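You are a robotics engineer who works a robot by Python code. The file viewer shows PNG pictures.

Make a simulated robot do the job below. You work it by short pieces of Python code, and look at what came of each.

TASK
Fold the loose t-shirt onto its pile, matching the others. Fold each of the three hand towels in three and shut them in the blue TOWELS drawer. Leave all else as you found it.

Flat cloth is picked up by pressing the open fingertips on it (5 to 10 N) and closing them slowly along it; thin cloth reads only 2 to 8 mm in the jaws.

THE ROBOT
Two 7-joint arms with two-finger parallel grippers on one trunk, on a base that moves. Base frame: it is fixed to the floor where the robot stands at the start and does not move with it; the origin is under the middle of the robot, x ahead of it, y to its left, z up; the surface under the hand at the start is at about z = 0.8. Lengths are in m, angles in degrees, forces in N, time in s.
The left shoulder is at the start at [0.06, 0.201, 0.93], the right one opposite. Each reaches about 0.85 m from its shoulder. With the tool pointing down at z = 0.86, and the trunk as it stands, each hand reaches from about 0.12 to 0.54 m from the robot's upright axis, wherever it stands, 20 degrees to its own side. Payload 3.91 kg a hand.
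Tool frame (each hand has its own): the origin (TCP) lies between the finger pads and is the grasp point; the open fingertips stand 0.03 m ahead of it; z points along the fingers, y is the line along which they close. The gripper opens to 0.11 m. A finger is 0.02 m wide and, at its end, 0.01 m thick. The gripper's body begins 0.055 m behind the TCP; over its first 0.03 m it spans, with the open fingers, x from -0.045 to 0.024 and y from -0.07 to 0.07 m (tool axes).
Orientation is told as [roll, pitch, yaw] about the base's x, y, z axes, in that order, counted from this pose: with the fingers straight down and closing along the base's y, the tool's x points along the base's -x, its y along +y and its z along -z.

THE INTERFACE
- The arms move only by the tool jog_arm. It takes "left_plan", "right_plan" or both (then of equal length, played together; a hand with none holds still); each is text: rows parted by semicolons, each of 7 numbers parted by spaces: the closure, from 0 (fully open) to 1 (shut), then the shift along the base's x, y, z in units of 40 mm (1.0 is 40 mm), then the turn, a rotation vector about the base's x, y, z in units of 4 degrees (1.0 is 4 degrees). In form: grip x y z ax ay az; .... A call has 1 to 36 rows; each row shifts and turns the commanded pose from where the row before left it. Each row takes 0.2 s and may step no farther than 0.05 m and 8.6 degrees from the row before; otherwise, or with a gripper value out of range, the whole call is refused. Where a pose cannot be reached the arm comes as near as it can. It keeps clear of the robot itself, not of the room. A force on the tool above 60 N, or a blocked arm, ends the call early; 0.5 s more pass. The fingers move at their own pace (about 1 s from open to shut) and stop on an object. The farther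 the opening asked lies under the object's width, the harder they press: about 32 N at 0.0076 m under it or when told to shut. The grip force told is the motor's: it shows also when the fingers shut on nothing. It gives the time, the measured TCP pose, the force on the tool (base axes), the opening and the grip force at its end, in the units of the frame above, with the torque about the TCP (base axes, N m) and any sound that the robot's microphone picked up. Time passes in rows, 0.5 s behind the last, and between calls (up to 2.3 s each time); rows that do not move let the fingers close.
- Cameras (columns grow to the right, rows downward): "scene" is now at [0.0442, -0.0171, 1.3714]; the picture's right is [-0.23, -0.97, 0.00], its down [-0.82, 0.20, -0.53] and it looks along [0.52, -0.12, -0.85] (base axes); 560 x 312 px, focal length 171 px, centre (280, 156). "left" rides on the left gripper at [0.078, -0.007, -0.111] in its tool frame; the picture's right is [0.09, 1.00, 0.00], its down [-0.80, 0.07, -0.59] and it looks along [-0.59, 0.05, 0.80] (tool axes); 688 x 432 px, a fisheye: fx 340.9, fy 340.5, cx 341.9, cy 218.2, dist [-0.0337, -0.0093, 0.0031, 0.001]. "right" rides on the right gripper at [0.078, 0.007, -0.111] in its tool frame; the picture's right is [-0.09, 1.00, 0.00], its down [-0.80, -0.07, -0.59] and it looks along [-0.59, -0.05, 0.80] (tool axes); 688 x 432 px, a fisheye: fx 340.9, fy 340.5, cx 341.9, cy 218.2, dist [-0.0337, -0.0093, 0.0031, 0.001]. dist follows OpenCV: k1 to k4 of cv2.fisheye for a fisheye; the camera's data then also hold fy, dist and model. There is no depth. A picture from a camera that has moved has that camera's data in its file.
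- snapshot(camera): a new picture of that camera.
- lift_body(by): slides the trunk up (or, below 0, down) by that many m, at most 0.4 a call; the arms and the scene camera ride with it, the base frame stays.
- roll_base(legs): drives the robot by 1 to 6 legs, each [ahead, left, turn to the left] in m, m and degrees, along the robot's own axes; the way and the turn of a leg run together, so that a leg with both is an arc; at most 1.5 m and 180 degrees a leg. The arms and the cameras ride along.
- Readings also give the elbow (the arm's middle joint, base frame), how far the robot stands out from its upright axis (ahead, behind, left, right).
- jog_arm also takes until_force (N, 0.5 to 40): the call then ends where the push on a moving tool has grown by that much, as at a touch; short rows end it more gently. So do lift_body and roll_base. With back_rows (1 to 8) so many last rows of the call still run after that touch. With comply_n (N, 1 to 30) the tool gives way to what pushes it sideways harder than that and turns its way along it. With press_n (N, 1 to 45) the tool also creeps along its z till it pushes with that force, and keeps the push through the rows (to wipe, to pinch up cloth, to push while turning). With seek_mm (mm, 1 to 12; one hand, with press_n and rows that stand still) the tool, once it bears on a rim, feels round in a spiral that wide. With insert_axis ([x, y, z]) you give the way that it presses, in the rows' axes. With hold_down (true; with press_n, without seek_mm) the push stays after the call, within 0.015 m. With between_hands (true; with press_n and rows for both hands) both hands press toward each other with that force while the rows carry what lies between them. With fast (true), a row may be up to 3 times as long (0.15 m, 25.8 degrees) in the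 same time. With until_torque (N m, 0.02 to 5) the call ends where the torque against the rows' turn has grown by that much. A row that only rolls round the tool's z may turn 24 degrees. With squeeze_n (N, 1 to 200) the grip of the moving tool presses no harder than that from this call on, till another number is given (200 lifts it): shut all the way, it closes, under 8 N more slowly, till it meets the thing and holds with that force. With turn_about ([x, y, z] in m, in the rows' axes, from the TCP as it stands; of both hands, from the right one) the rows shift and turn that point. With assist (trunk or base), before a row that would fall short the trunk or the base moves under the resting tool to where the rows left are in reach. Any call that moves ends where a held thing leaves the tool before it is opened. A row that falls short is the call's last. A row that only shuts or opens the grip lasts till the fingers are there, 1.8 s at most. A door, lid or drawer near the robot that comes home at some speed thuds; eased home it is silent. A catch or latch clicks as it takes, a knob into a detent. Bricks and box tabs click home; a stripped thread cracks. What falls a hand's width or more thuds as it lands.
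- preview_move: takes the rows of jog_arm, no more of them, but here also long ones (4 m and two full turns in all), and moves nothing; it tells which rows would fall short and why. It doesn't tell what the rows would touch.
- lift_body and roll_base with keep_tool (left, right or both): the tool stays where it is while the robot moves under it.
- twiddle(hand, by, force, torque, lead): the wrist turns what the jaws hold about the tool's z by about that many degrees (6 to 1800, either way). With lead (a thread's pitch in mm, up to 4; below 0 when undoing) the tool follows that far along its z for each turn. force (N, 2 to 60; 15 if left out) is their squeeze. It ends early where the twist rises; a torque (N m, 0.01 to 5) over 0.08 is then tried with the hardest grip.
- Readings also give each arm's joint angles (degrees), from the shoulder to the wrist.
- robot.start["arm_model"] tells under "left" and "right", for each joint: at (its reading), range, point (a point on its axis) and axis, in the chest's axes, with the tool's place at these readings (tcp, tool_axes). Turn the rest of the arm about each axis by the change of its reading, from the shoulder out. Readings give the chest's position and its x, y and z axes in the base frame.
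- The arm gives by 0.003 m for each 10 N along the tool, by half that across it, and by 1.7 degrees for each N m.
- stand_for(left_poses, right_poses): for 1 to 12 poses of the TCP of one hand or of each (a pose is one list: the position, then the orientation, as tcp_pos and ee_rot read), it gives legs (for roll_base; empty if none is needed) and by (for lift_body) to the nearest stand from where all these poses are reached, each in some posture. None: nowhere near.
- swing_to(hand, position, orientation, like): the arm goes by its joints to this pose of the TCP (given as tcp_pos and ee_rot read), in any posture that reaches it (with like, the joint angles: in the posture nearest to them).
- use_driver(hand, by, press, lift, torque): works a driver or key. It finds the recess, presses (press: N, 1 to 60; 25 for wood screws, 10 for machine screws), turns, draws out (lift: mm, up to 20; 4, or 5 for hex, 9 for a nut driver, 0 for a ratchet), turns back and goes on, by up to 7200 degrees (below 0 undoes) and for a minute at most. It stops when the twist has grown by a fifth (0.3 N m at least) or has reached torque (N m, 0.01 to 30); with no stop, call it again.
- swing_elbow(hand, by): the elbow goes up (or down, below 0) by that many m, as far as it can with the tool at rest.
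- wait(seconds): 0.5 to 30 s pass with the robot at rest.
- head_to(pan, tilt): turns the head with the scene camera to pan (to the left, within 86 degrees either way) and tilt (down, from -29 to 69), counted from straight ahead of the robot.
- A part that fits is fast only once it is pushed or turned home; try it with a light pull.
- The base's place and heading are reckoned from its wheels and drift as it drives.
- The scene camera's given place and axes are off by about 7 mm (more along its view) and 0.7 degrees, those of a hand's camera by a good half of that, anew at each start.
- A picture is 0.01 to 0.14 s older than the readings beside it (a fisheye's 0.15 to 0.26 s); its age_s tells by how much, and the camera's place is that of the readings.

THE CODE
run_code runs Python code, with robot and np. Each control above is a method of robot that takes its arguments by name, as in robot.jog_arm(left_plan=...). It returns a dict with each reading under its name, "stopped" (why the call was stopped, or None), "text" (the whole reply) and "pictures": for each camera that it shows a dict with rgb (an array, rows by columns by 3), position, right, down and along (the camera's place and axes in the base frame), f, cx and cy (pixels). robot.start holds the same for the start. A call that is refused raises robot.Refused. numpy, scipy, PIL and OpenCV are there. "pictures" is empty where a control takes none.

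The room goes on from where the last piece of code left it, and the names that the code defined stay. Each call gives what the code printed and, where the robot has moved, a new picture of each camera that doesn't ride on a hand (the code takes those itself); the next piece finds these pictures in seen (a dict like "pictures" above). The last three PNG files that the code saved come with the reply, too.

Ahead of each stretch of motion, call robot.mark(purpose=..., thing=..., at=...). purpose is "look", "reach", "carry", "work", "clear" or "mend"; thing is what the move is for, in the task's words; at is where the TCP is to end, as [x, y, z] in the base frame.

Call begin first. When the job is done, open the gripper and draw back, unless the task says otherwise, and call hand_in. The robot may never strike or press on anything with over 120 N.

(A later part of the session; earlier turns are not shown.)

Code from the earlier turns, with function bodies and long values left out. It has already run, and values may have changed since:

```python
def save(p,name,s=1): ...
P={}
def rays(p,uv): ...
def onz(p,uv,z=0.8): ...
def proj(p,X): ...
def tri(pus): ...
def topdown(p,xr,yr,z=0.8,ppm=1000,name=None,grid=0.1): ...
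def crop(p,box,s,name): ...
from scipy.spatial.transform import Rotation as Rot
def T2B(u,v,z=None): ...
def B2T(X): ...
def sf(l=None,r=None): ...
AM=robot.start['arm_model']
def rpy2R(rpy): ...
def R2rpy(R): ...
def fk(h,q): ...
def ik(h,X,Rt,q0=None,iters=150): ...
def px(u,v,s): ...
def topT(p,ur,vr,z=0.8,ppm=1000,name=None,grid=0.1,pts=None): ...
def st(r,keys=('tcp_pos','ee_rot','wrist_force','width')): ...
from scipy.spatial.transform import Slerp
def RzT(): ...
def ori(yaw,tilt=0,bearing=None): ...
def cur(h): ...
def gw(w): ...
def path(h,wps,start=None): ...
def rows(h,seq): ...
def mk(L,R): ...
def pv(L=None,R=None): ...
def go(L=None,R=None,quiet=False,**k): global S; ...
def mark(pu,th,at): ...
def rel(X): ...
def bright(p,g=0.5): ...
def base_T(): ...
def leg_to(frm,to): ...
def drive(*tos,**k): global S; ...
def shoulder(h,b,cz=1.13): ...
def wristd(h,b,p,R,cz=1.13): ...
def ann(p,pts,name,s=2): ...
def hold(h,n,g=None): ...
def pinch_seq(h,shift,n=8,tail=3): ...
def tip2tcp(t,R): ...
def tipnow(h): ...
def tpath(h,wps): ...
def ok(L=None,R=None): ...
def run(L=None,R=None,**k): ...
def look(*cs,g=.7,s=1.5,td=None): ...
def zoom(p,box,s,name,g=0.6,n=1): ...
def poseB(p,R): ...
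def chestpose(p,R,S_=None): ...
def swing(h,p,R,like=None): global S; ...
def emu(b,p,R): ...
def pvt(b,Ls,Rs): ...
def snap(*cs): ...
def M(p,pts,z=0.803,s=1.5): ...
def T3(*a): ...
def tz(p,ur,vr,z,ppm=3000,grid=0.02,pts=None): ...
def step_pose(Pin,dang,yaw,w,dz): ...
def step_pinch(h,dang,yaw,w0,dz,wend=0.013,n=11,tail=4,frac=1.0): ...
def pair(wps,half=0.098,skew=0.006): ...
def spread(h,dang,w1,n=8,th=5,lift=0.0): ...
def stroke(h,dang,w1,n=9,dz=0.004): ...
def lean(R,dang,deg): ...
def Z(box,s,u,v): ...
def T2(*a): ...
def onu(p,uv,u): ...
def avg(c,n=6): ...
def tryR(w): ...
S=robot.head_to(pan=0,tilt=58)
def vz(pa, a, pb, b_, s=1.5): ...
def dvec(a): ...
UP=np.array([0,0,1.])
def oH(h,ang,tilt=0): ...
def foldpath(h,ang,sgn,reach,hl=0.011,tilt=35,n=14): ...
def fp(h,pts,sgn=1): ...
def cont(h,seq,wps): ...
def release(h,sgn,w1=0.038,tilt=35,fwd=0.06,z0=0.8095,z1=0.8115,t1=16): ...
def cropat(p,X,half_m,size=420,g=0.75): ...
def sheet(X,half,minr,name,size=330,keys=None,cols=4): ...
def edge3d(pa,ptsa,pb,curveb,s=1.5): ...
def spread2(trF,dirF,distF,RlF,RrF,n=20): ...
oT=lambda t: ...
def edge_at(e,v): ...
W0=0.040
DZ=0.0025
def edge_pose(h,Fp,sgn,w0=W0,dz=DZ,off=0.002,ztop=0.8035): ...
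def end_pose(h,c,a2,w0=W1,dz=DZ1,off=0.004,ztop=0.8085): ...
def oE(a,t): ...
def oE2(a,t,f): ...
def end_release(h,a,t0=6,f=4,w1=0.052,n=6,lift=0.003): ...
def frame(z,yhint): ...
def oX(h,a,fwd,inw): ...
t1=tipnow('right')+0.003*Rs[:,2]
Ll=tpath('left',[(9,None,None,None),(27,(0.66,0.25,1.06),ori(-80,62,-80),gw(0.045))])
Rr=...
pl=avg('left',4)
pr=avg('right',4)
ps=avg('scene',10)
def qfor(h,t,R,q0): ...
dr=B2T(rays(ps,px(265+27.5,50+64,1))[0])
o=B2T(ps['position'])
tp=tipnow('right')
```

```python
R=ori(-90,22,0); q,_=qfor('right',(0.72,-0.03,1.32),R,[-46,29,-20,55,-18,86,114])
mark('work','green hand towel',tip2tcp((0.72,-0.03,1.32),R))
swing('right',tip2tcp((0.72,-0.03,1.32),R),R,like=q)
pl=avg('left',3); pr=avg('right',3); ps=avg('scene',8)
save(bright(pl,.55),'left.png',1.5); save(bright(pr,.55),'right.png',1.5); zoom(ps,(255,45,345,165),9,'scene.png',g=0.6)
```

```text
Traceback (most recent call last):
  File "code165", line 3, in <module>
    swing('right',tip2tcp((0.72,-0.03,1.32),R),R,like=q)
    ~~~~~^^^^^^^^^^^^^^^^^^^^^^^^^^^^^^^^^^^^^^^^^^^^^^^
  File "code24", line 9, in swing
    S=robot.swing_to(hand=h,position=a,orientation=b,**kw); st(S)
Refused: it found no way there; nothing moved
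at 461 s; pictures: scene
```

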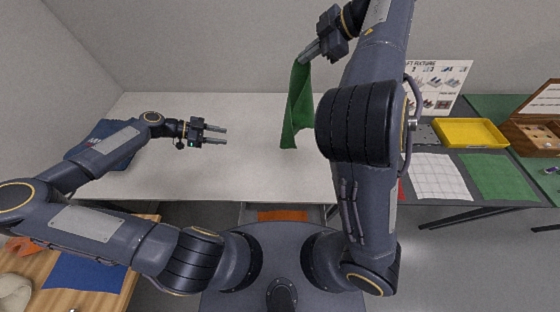

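```python
def z2(x,y,box,s): return (box[0]+(x+.5)/s-.5, box[1]+(y+.5)/s-.5)
def edge3z(pa,ptsa,pb,curveb):
    cb=np.array(curveb,float); t=np.linspace(0,len(cb)-1,120); C=np.c_[np.interp(t,np.arange(len(cb)),cb[:,0]),np.interp(t,np.arange(len(cb)),cb[:,1])]
    out=[]
    for q in ptsa:
        X,res=min((tri([(pa,q),(pb,c)]) for c in C),key=lambda o:sum(o[1])); out.append((np.round(B2T(X),3),np.round(res,4)))
    return out
bs=(265,50); bl=(250,30)
cur_l=[z2(*q,bl,4.5) for q in [(172,335),(215,305),(260,240),(350,205),(480,160),(640,120),(683,78)]]
for o in edge3z(ps,[z2(*q,bs,10) for q in [(335,980),(280,975),(230,985),(185,995),(155,975)]],pl,cur_l): print(o)
cur_l2=[z2(*q,bl,4.5) for q in [(172,335),(180,500),(205,680),(230,860),(275,1040)]]
for o in edge3z(ps,[z2(*q,bs,10) for q in [(315,900),(290,760),(272,630)]],pl,cur_l2): print(o)
```

```text
(array([ 0.647, -0.038,  0.976]), array([0.0016, 0.0016]))
(array([ 0.646, -0.015,  0.981]), array([0.0013, 0.0013]))
(array([0.643, 0.006, 0.983]), array([0.004, 0.004]))
(array([0.64 , 0.025, 0.985]), array([0.0067, 0.0067]))
(array([0.643, 0.038, 0.989]), array([0.0029, 0.0029]))
(array([ 0.653, -0.027,  1.021]), array([0., 0.]))
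(array([ 0.667, -0.012,  1.09 ]), array([0.0001, 0.0001]))
(array([ 0.679, -0.003,  1.143]), array([0.0001, 0.0001]))
at 461 s; pictures: none, as the robot has not moved
```

```python
tp=tipnow('right'); Rn=cur('right')[1]
for th,keep in ((70,1),(100,1),(100,0),(80,0)):
    R=Rot.from_euler('z',-th,degrees=True).as_matrix()@(Rn if keep else oX('right',0,15,30))
    Rr=tpath('right',[(16,tp+[0.0,0,0.0],R,None)])
    print(th,keep,R[:,2].round(2),robot.preview_move(**mk(None,Rr))['text'][:250])
for tl in (30,45):
  for yaw in (0,-45,-90):
    R=ori(yaw,tl,0); Rr=tpath('right',[(24,tp,R,None)])
    print(yaw,tl,robot.preview_move(**mk(None,Rr))['text'][:250])
```

```text
70 1 [ 0.72 -0.03 -0.69] every row is in reach
100 1 [ 0.61 -0.39 -0.69] every row is in reach
100 0 [ 0.45 -0.31 -0.84] every row is in reach
80 0 [ 0.53 -0.13 -0.84] every row is in reach
0 30 every row is in reach
-45 30 right hand would fall short: row 20, 21, 22, 23, 24 (row 20: joint 7 at its end (1 is at the shoulder); short by 0.001 m and 5.0 degrees; another posture of the arm reaches the last pose; with assist the robot looks for a place from which the rows ar
-90 30 right hand would fall short: row 16, 17, 18, 19, 20, 21, 22, 23, 24 (row 16: joint 7 at its end (1 is at the shoulder); short by 0.001 m and 8.0 degrees; another posture of the arm reaches the last pose; with assist the robot looks for a place from w
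0 45 every row is in reach
-45 45 right hand would fall short: row 21, 22, 23, 24 (row 21: joint 7 at its end (1 is at the shoulder); short by 0.001 m and 5.0 degrees; another posture of the arm reaches the last pose; with assist the robot looks for a place from which the rows are in
-90 45 right hand would fall short: row 17, 18, 19, 20, 21, 22, 23, 24 (row 17: joint 7 at its end (1 is at the shoulder); short by 0.001 m and 5.0 degrees; another posture of the arm reaches the last pose; with assist the robot looks for a place from which
at 464 s; pictures: scene
```

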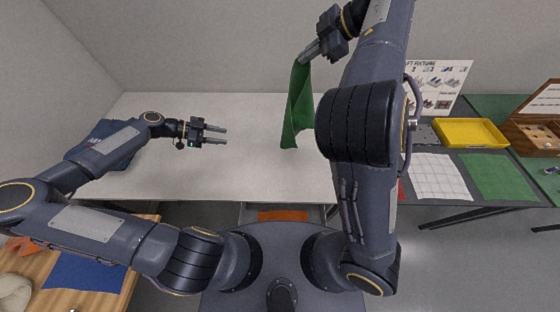

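```python
th=85; Z=Rot.from_euler('z',-th,degrees=True).as_matrix()
tpn=tp+np.array([0.02,-0.02,0.02]); Dn=tpn+Z@(np.array([0.647,-0.038,0.976])-tp); print(Dn)
Rg=ori(-3,82)
Rr=tpath('right',[(14,tpn,Z@Rn,None)])
Ll=tpath('left',[(7,(0.62,0.19,1.03),None,None),(18,Dn-0.05*Rg[:,2]+UP*0.008,Rg,gw(0.042))])
Ll=tpath('left',[(18,Dn-0.055*Rg[:,2]+UP*0.008,Rg,gw(0.042))])
pv(Ll,Rr)
mark('reach','green hand towel',Dn)
run(Ll,Rr)
pl=avg('left',3); ps=avg('scene',8)
save(bright(pl,.55),'left.png',1.5); zoom(ps,(240,45,340,175),8,'scene.png',g=0.6)
```

```text
[0.7244 0.0408 0.996 ]
PREVIEW every row is in reach
t 468.1 stopped None base [0.1937, 0.0054, -11.7] T [0.1889 0.0431] chest z 1.1293
  left T [0.64   0.0456 1.0161] rpyT [ -0.6 -81.9  -2.1] F [-0.3, -0.1, -2.1] w 0.0427 gf 0.0 q [20.6, 96.0, 57.7, 129.6, -8.7, -111.3, -84.8]
  right T [ 0.7291 -0.0333  1.3549] rpyT [-28.6 -38.   23.6] F [-0.3, 0.6, 0.6] w 0.0027 gf 27.4 q [-72.7, 74.4, -126.1, 70.6, -117.8, -78.1, 146.8]
  >> ["left joints allow a turn about the tool's z of: [150.0, -280.0]", "right joints allow a turn about the tool's z of: [30.0, -340.0]"]
at 469 s; pictures: scene, left.png, scene.png
```

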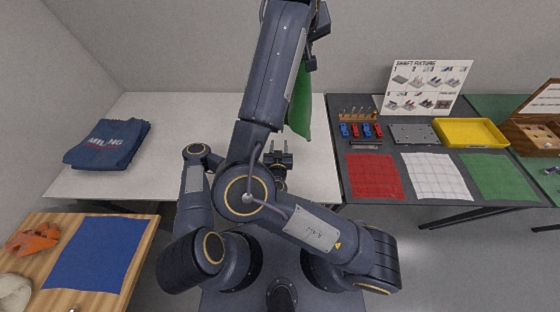

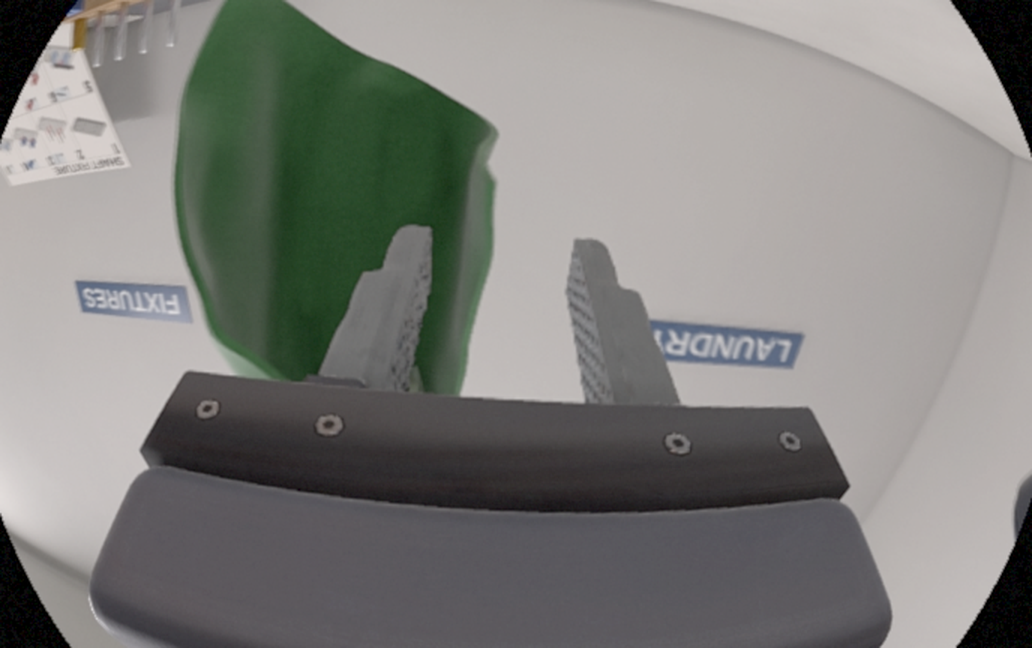

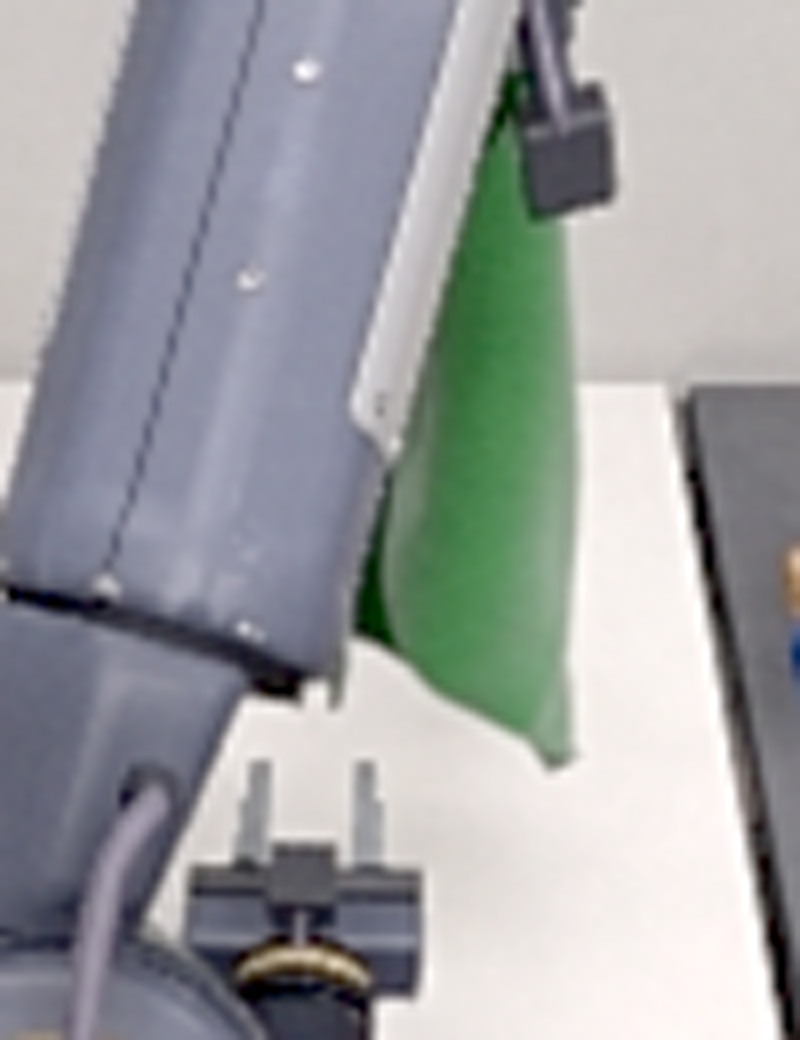

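```python
X,res=tri([(pl,px(496,180,1.5)),(ps,z2(333,706,(240,45),8))]); D_=B2T(X); print(D_,res,tipnow('left'))
tg=D_+0.028*Rg[:,2]+UP*0.009
g1=tpath('left',[(6,tg,Rg,None),(7,tg,None,gw(0.03)),(10,tg,None,1.0),(12,tg,None,1.0)])
print(np.linalg.norm(tg-tipnow('right')))
def spread3(tl,Rl0,trF,dirF,distF,RlF,RrF,n=20,sag=0.012):
    tr=tipnow('right'); d0=tl-tr; L0=np.linalg.norm(d0); d0/=L0; d1=np.array(dirF,float)
    om=np.arccos(np.clip(d0@d1,-1,1)); s=np.arange(1,n+1)/n; s=0.5*(s+(3*s**2-2*s**3))
    Rl=Slerp([0,1],Rot.from_matrix([Rl0,RlF]))(s).as_matrix(); Rr=Slerp([0,1],Rot.from_matrix([cur('right')[1],RrF]))(s).as_matrix()
    L=[];R=[]
    for k,a in enumerate(s):
        dd=(np.sin((1-a)*om)*d0+np.sin(a*om)*d1)/np.sin(om); r=tr+(np.array(trF)-tr)*a
        dist=L0+(distF-L0)*a-sag*np.sin(np.pi*a)
        L.append((tip2tcp(r+dd*dist,Rl[k]),Rl[k],1.0)); R.append((tip2tcp(r,Rr[k]),Rr[k],1.0))
    return L,R
for RlF in (ori(-90,25,0),ori(-90,10,0)):
    L2,R2=spread3(tg,Rg,(0.76,-0.10,1.11),(0,1,0),0.33,RlF,oX('right',0,20,40),n=22)
    pv(g1+L2,hold('right',12)+R2)
```

```text
[0.711  0.0357 0.9942] [np.float64(0.0036974416649793256), np.float64(0.003697441664979307)] [0.6697 0.0443 1.0119]
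0.34318562682447046
PREVIEW every row is in reach
PREVIEW every row is in reach
at 471 s; pictures: scene
```

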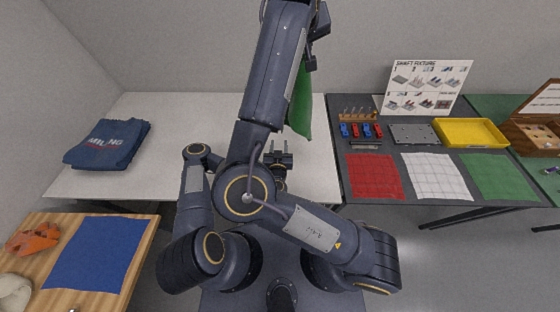

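```python
D_=np.array([0.718,0.040,0.996]); tg=D_+0.028*Rg[:,2]+UP*0.009
run(tpath('left',[(6,tg,Rg,None),(7,tg,None,gw(0.03)),(10,tg,None,1.0),(12,tg,None,1.0)]),None)
pl,=look('left',g=0.55); print(np.linalg.norm(tipnow('left')-tipnow('right')))
```

```text
t 479.6 stopped None base [0.1937, 0.0054, -11.8] T [0.1889 0.0431] chest z 1.1306
  left T [0.7164 0.0397 1.0046] rpyT [ -1.9 -82.1  -1.2] F [-0.1, -0.4, -1.8] w 0.0031 gf 14.3 q [23.5, 94.2, 59.2, 117.1, -7.7, -94.8, -84.0]
  right T [ 0.7292 -0.0332  1.3549] rpyT [-28.6 -38.   23.6] F [-0.1, 0.4, 0.7] w 0.0027 gf 27.0 q [-72.8, 74.5, -126.1, 70.9, -117.7, -78.0, 146.7]
  >> ["left joints allow a turn about the tool's z of: [150.0, -280.0]"]
0.3426702287505682
at 480 s; pictures: scene, left.png
```

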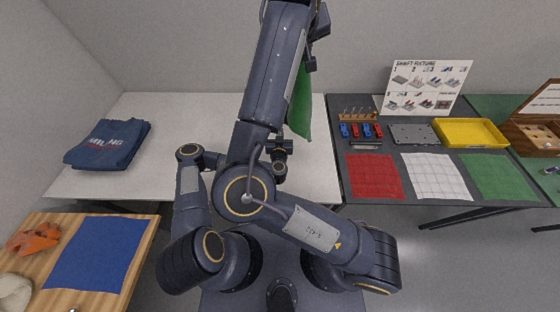

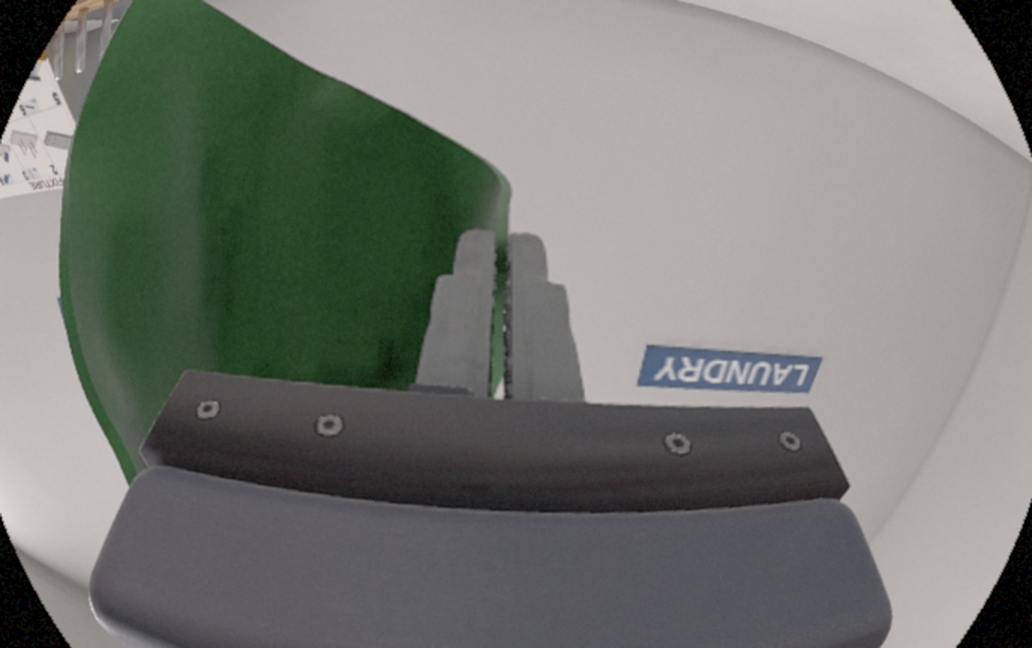

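```python
import inspect
o=look('scene','left','right')
```

```text
at 480 s; pictures: scene.png, left.png, right.png
```

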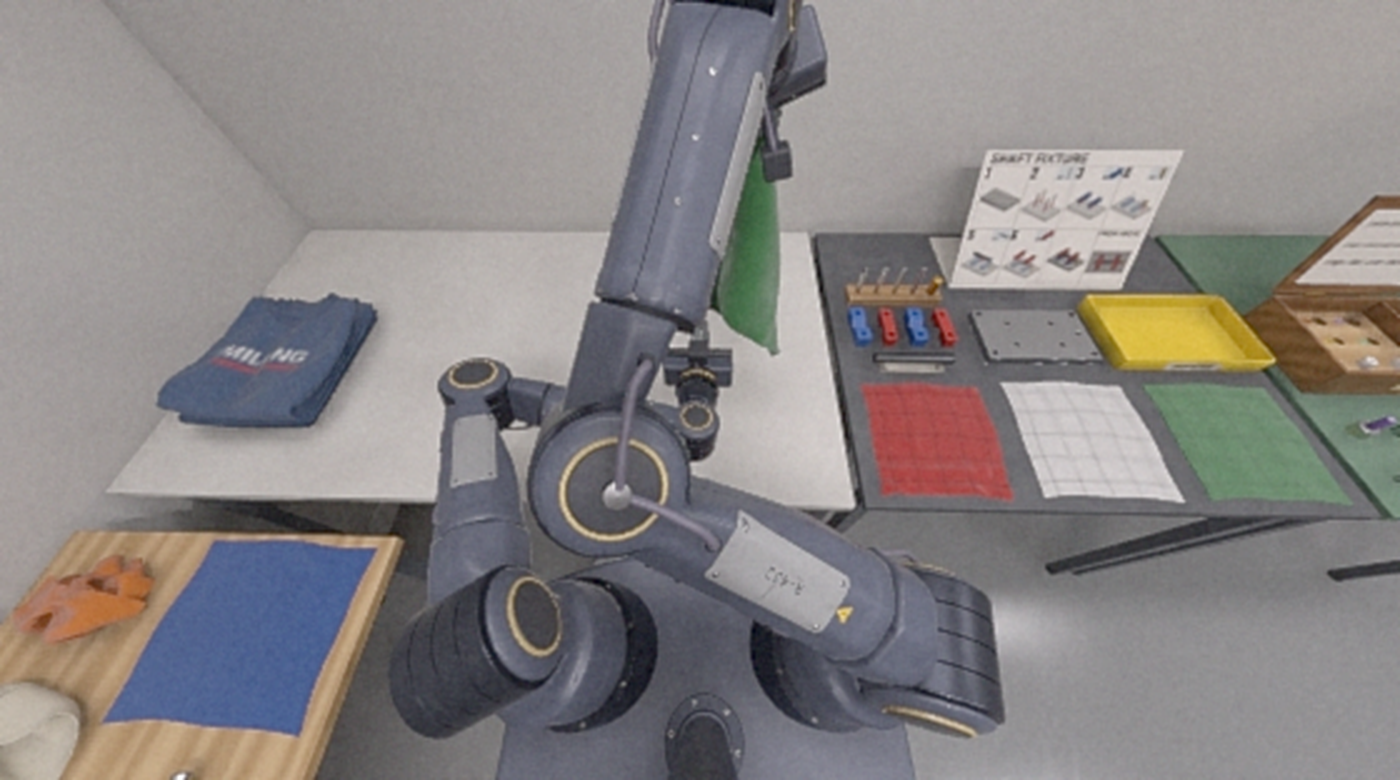

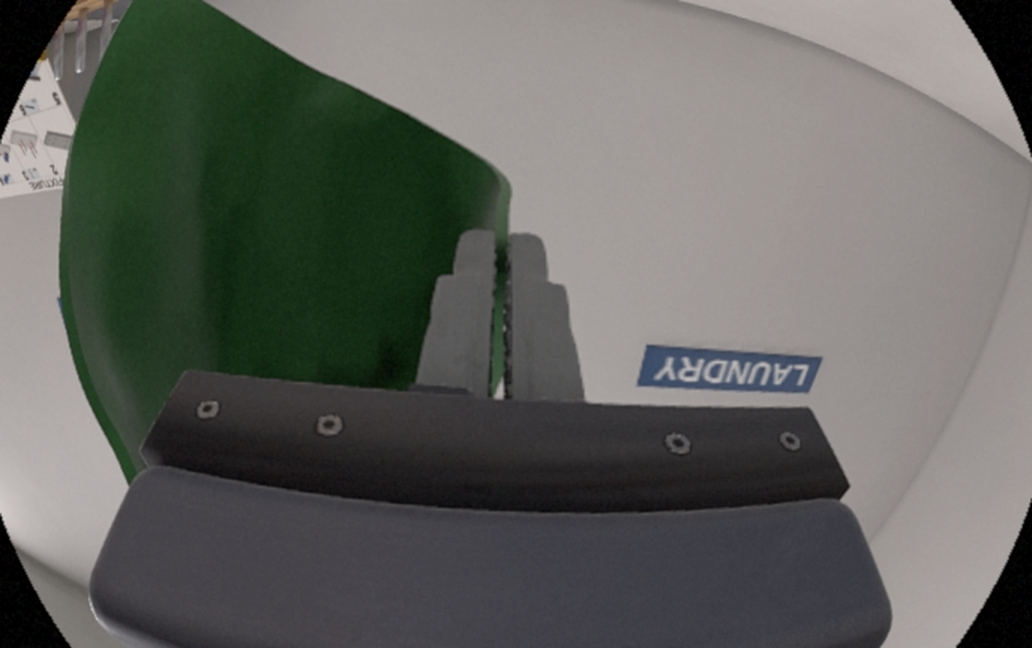

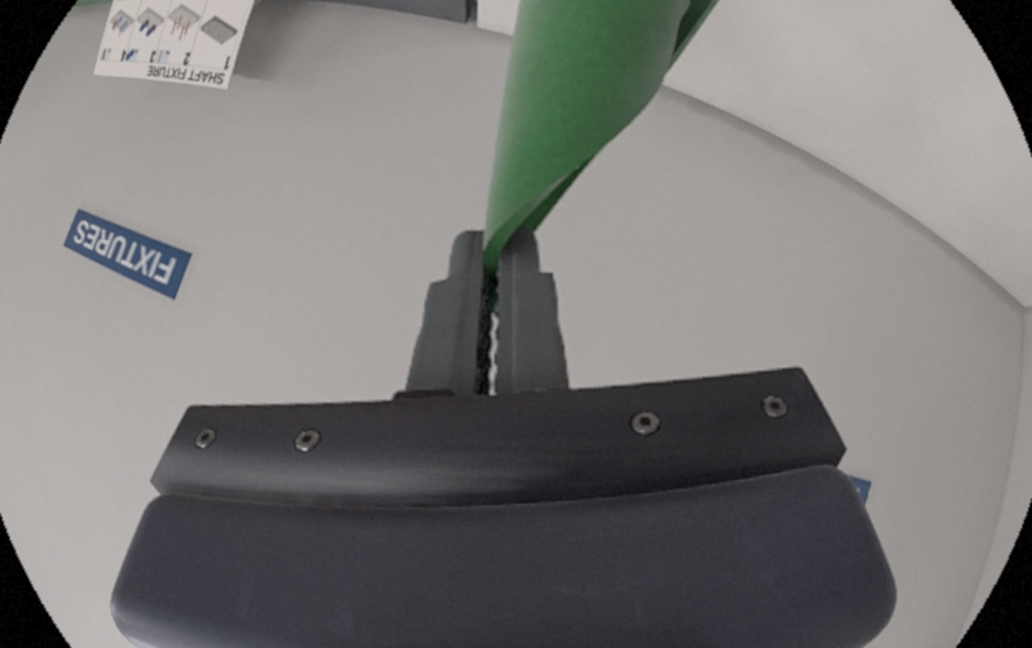

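```python
L2,R2=spread3(tipnow('left'),cur('left')[1],(0.76,-0.10,1.11),(0,1,0),0.33,ori(-90,25,0),oX('right',0,20,40),n=22)
o=pv(L2,R2)
if 'short' not in o['text']:
    mark('work','green hand towel',(0.76,0.06,1.11))
    run(L2,R2)
    o=look('scene','left','right')
```

```text
PREVIEW every row is in reach
t 486.4 stopped None base [0.1937, 0.0054, -11.8] T [0.1889 0.0431] chest z 1.1297
  left T [0.7473 0.2309 1.1376] rpyT [ 24.8   0.4 -90.2] F [-0.3, 0.3, -0.4] w 0.0031 gf 14.6 q [-30.6, 25.3, -27.6, 91.5, -15.4, 43.4, -77.4]
  right T [ 0.7519 -0.1193  1.1318] rpyT [-25.4 -37.6 106. ] F [0.5, 0.3, 0.1] w 0.0027 gf 27.3 q [-38.3, 54.2, -79.3, 83.7, -100.4, -88.0, 37.4]
  >> ["left joints allow a turn about the tool's z of: [110.0, -300.0]", "right joints allow a turn about the tool's z of: [130.0, -210.0]"]
at 487 s; pictures: scene, scene.png, left.png, right.png
```

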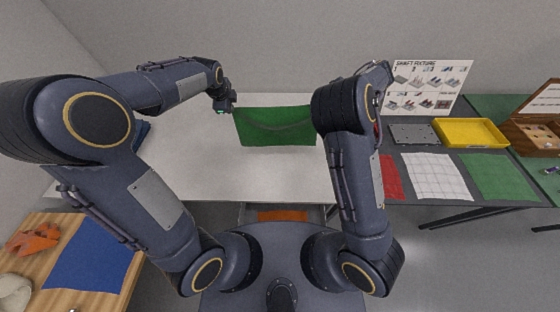

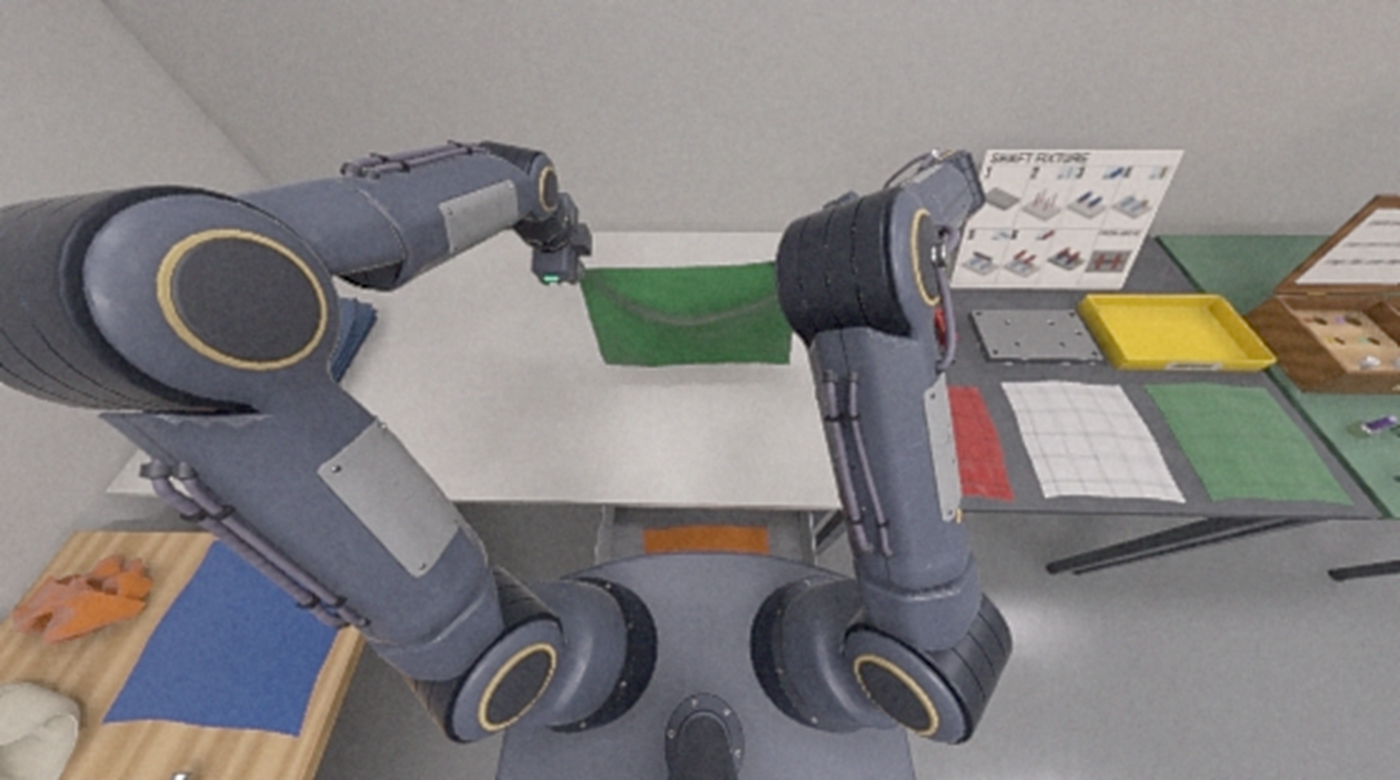

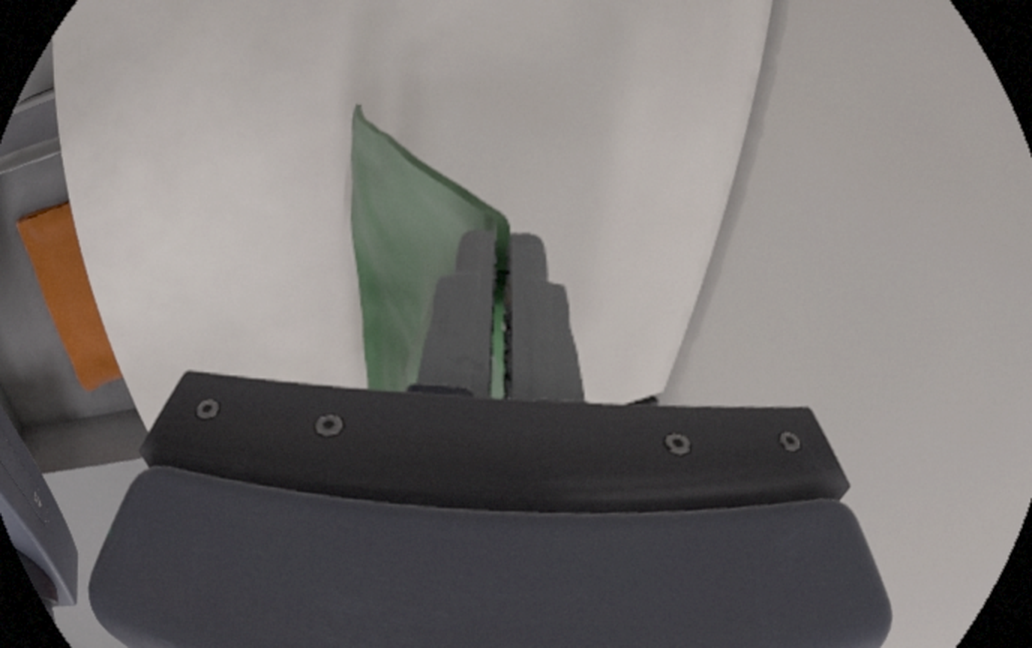

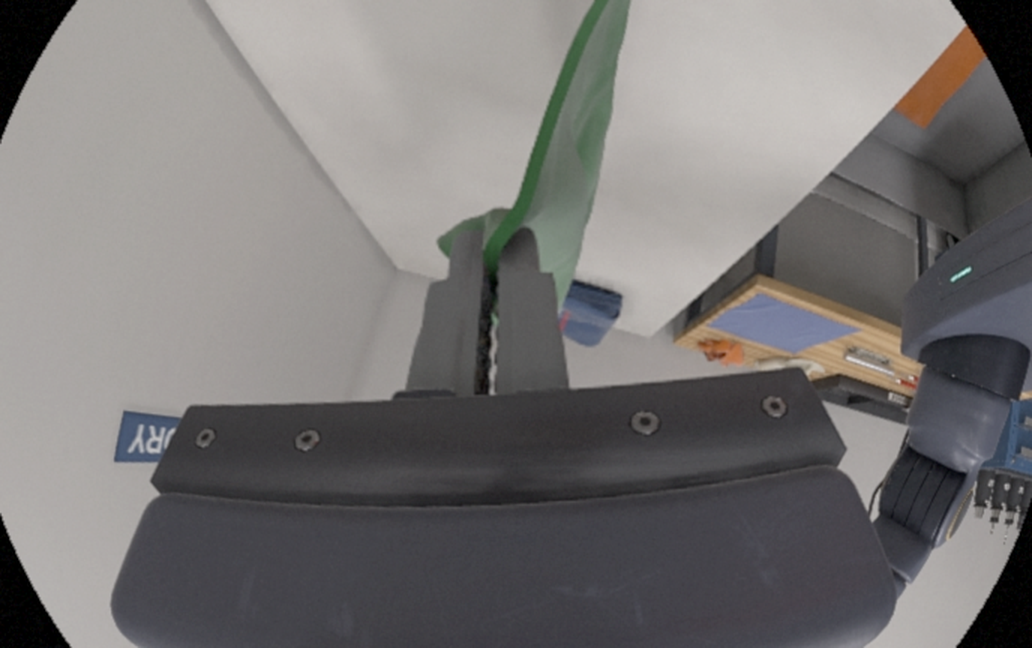

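```python
p=P['scene_']
print(tipnow('left'),tipnow('right'))
# bottom corners by scene + hand cams
pl,pr=P['left_'],P['right_']
print(T3((p,(789,362),2.5),(pl,(358,104),1.5)))
def oo(f,inw=40): return oX('left',0,f,0),oX('right',0,f,inw)
vc=0.02
wp=[(9,(0.54,vc,1.095),90,*oo(0),0.169),(12,(0.515,vc,1.065),90,*oo(-10),0.170),(15,(0.55,vc,1.022),90,*oo(-14),0.170),(28,(0.755,vc,0.820),90,*oo(-22,35),0.170)]
L,R=pair(wp); pv(L,R)
for k in (8,11,14,20,27):
    print(k,[qfor(h,s[k][0]+0.03*s[k][1][:,2],s[k][1],S[h+'_joint angles']) for h,s in (('left',L),('right',R))])
```

```text
[0.7599 0.2311 1.1104] [ 0.7598 -0.0999  1.1103]
(array([0.7388, 0.0467, 0.8627]), array([0.1859, 0.1859]))
PREVIEW every row is in reach
8 [(array([-46.7,   9.1, -27.5, 113.5, -16.1,  66.1, -62.5]), np.float64(0.0001)), (array([ -52.5,   43.7,  -98.3,  113.4, -126.2,  -96.2,   29.3]), np.float64(0.0))]
11 [(array([-41.7,  14.4, -26.5, 114.4, -10.6,  68.3, -67.2]), np.float64(0.0)), (array([ -46.7,   47.8,  -93.7,  114.7, -129.1,  -98. ,   30.1]), np.float64(0.0))]
14 [(array([-33.5,  26.2, -24.8, 108.4,  -6.6,  65.2, -73.9]), np.float64(0.0)), (array([ -36.8,   55.9,  -84.1,  108.1, -123.3,  -98.5,   31.4]), np.float64(0.0))]
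20 [(array([-20.9,  48.3, -21.1,  89.9,  -2.3,  63.5, -81.1]), np.float64(0.0002)), (array([ -23.7,   71.1,  -72.6,   88.3, -113.1,  -97.5,   39.4]), np.float64(0.0001))]
27 [(array([ -7.7,  79.8, -18.2,  43.9,  -0.2,  80.3, -84.7]), np.float64(0.0)), (array([  -2.8,   89.9,  -65.5,   40.6, -106.5,  -99. ,   64.5]), np.float64(0.0001))]
at 487 s; pictures: scene
```

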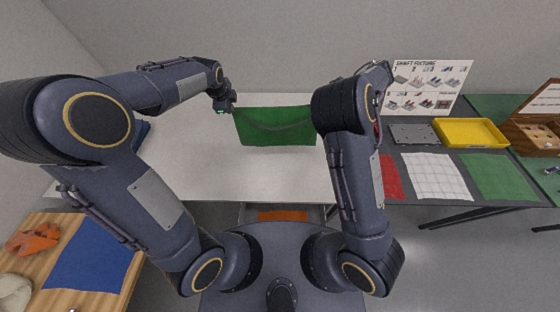

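```python
print(T3((p,(607,364),2.5),(pl,(358,104),1.5)))
d=rays(p,px(789,362,2.5))[0]; o_=np.array(p['position'])
for z in (0.86,0.87,0.88,0.89): print(z,M(p,[(789,362),(700,365),(607,364)],z,2.5))
zoom(p,(215,95,335,160),10,'a.png')
```

```text
(array([0.757 , 0.2317, 0.841 ]), array([0.0012, 0.0012]))
0.86 [[ 0.7437 -0.1444  0.86  ]
 [ 0.738   0.0378  0.86  ]
 [ 0.7425  0.2276  0.86  ]]
0.87 [[ 0.7365 -0.1418  0.87  ]
 [ 0.7309  0.0379  0.87  ]
 [ 0.7353  0.225   0.87  ]]
0.88 [[ 0.7293 -0.1392  0.88  ]
 [ 0.7238  0.038   0.88  ]
 [ 0.7282  0.2224  0.88  ]]
0.89 [[ 0.7221 -0.1365  0.89  ]
 [ 0.7167  0.038   0.89  ]
 [ 0.721   0.2198  0.89  ]]
at 487 s; pictures: a.png
```

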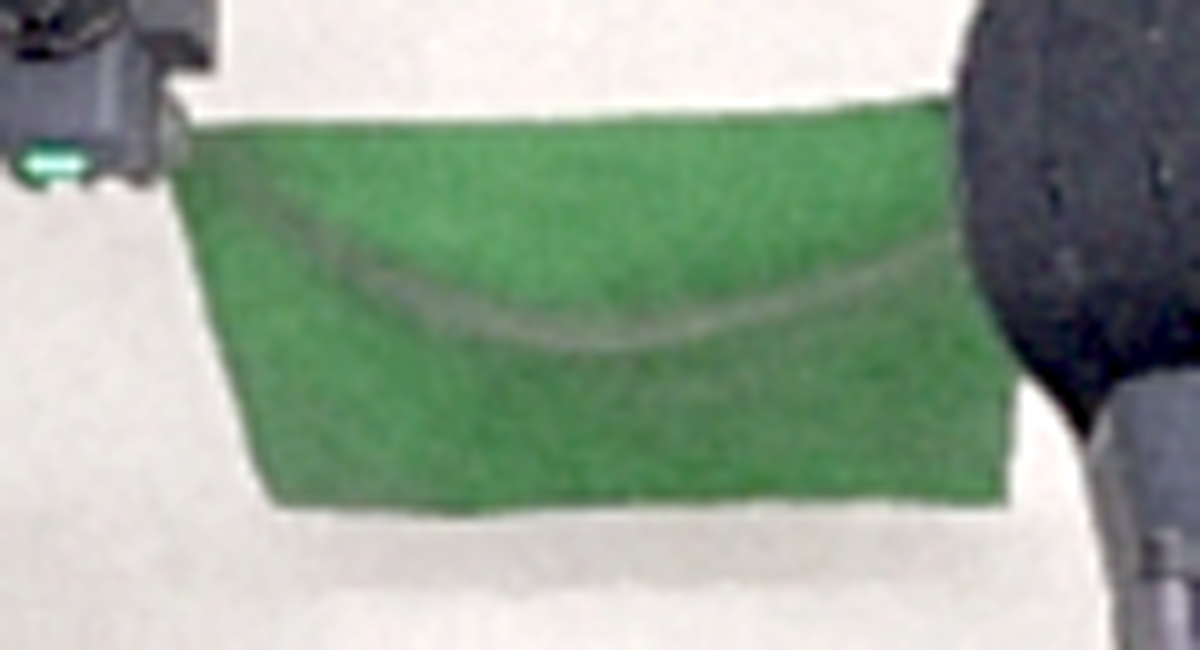

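```python
vc=0.025
wp=[(9,(0.54,vc,1.112),90,*oo(2),0.169),(12,(0.512,vc,1.088),90,*oo(-8),0.170),(15,(0.545,vc,1.045),90,*oo(-12),0.170),(29,(0.778,vc,0.820),90,*oo(-14,35),0.170)]
L,R=pair(wp); ok(L,R)
mark('work','green hand towel',(0.778,vc,0.85))
go(L,R)
o=look('scene','left','right')
```

```text
t 493.2 stopped None base [0.1937, 0.0054, -11.8] T [0.1889 0.0431] chest z 1.13
  left T [0.7848 0.1943 0.8489] rpyT [-13.9   0.  -90. ] F [-0.4, 0.5, 0.0] w 0.0031 gf 14.5 q [-10.0, 76.4, -21.9, 50.0, 2.6, 69.8, -86.4]
  right T [ 0.7836 -0.1624  0.8443] rpyT [ 17.  -33.8  80.6] F [0.6, 0.8, 0.1] w 0.0027 gf 27.5 q [-4.7, 87.3, -62.7, 44.6, -106.7, -92.0, 59.0]
  >> ["left joints allow a turn about the tool's z of: [100.0, -280.0]", "right joints allow a turn about the tool's z of: [110.0, -230.0]"]
at 493 s; pictures: scene, scene.png, left.png, right.png
```

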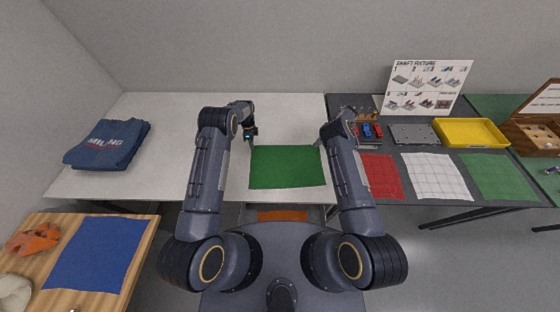

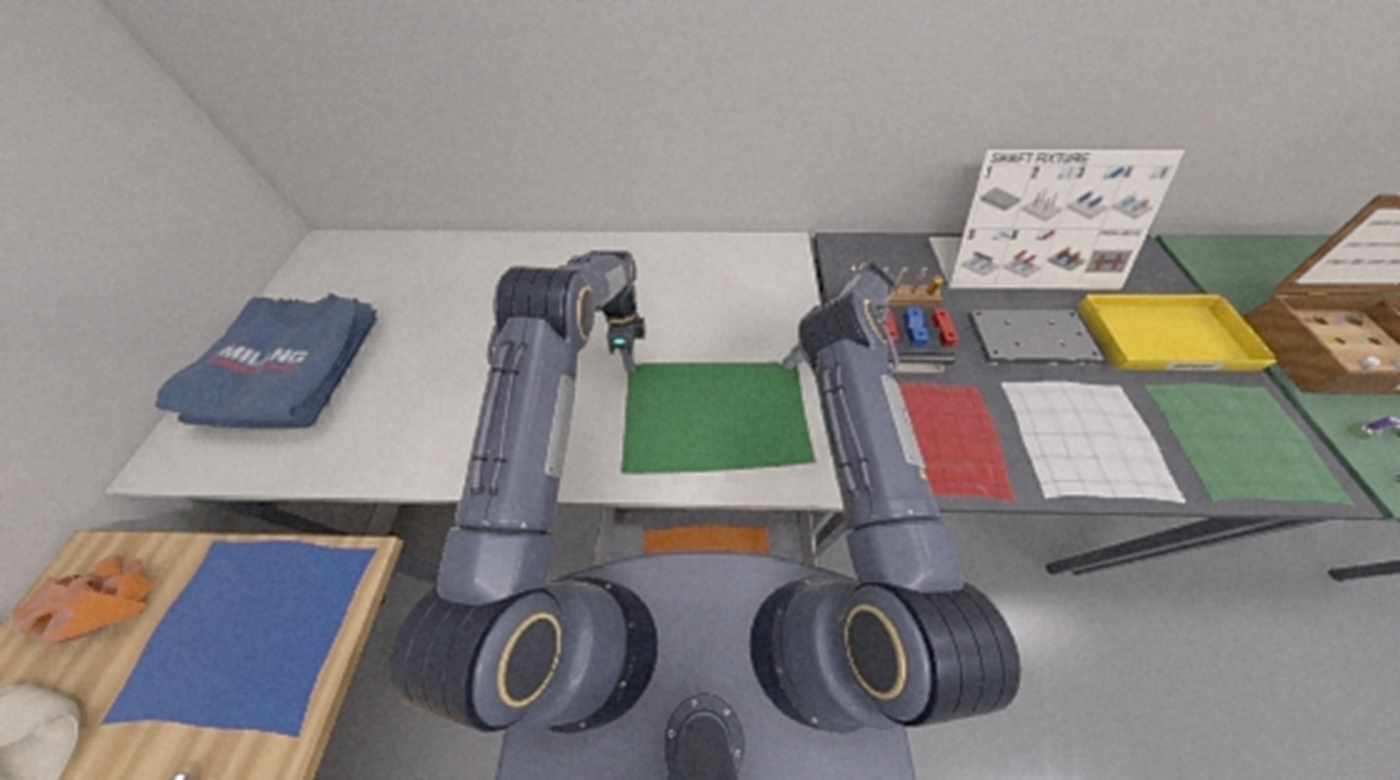

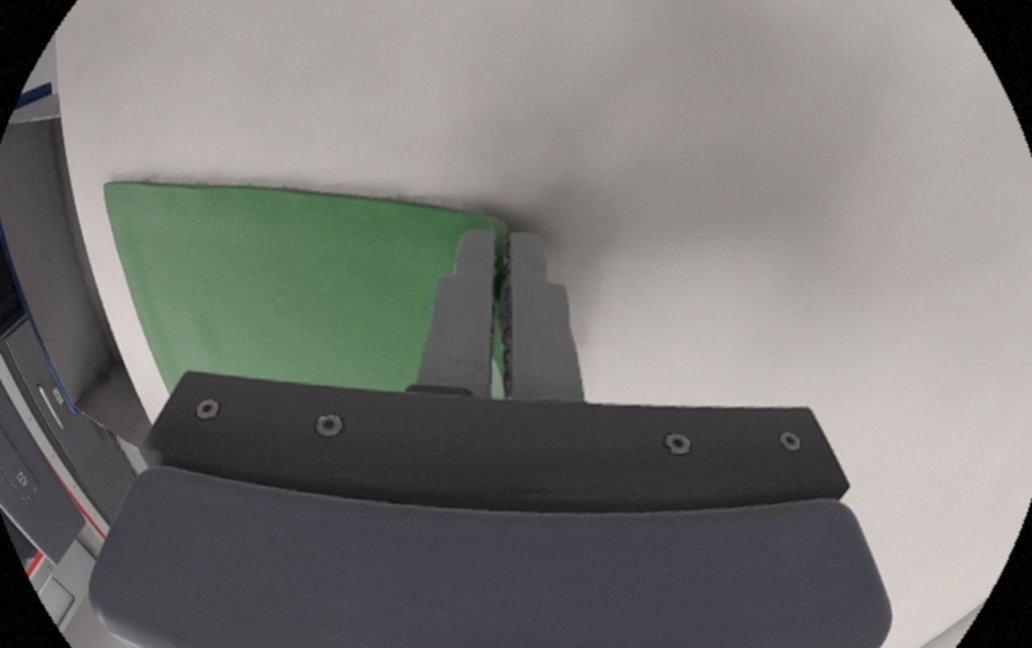

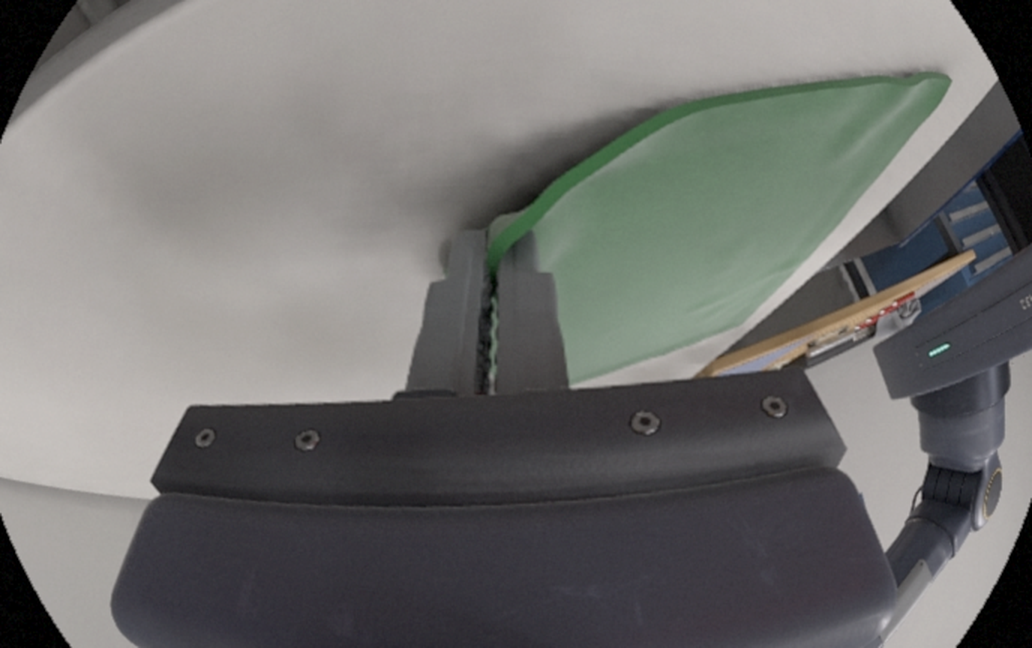

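```python
print([ (j['range']) for j in robot.start['arm_model']['right']['joints']] if 'joints' in robot.start['arm_model']['right'] else robot.start['arm_model']['right'].keys())
tl,tr=tipnow('left'),tipnow('right')
w=gw(0.042)
L=tpath('left',[(2,tl+[0.006,0,0],None,gw(0.025)),(4,tl+[0.018,0,0.001],oo(-8)[0],w),(6,tl+[0.028,0.004,0.008],oo(-3)[0],w),(10,tl+[0.03,0.008,0.055],oo(0)[0],w),(23,(0.578,0.185,0.875),ori(0),gw(W0))])
R=tpath('right',[(2,tr+[0.006,0,0],None,gw(0.025)),(4,tr+[0.018,0,0.001],oo(-8,35)[1],w),(6,tr+[0.028,-0.004,0.008],oo(-3,35)[1],w),(10,tr+[0.03,-0.02,0.055],oo(0,35)[1],w),(16,tr+[0.0,-0.0,0.125],oo(10,35)[1],gw(W0)),(23,None,None,None)])
ok(L,R)
print(W0,DZ)
for u in (0.75,0.76,0.77): print(qfor('right',(u,0.185,0.803),ori(180),[0,70,-12,50,-16,60,-120]))
print(qfor('left',(0.578,0.185,0.803),ori(0),S['left_joint angles']))
```

```text
dict_keys(['at', 'range', 'point', 'axis', 'slides', 'tcp', 'tool_axes'])
0.04 0.0025
(array([ -29.7,   92.1,    3.3,   36.4,  -23.2,   63.8, -138.1]), np.float64(0.0002))
(array([ -29.3,   94.2,    3.5,   31.5,  -23. ,   66.3, -139.7]), np.float64(0.0002))
(array([ -29. ,   96.7,    3.8,   25.7,  -22.8,   69.2, -141.4]), np.float64(0.0003))
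(array([-30.9,  60.2, -32.8, 116. ,  34.2,  15.2, -20.9]), np.float64(0.0001))
at 493 s; pictures: scene
```

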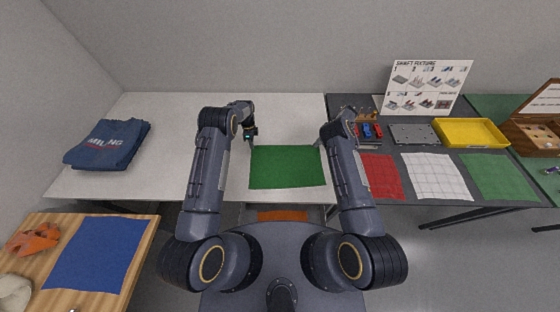

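```python
mark('clear','green hand towel',(0.578,0.185,0.905))
go(L,R)
o=look('scene','left','right',td=((0.42,0.92),(-0.3,0.35)))
```

```text
t 498.4 stopped None base [0.1937, 0.0054, -11.8] T [0.1889 0.0431] chest z 1.1293
  left T [0.578  0.1848 0.9048] rpyT [0.  0.1 0.3] F [-0.2, 0.2, 0.0] w 0.0394 gf 0.0 q [-42.7, 51.3, -43.8, 118.6, 30.2, 26.7, -16.4]
  right T [ 0.773  -0.1627  0.9693] rpyT [-11.6 -34.5  96.2] F [0.5, 0.2, 0.2] w 0.0416 gf 0.0 q [-21.3, 68.0, -67.1, 76.2, -101.4, -81.2, 35.2]
  >> ["left joints allow a turn about the tool's z of: [240.0, -220.0]", "right joints allow a turn about the tool's z of: [130.0, -210.0]"]
at 498 s; pictures: scene, scene.png, left.png, right.png
```

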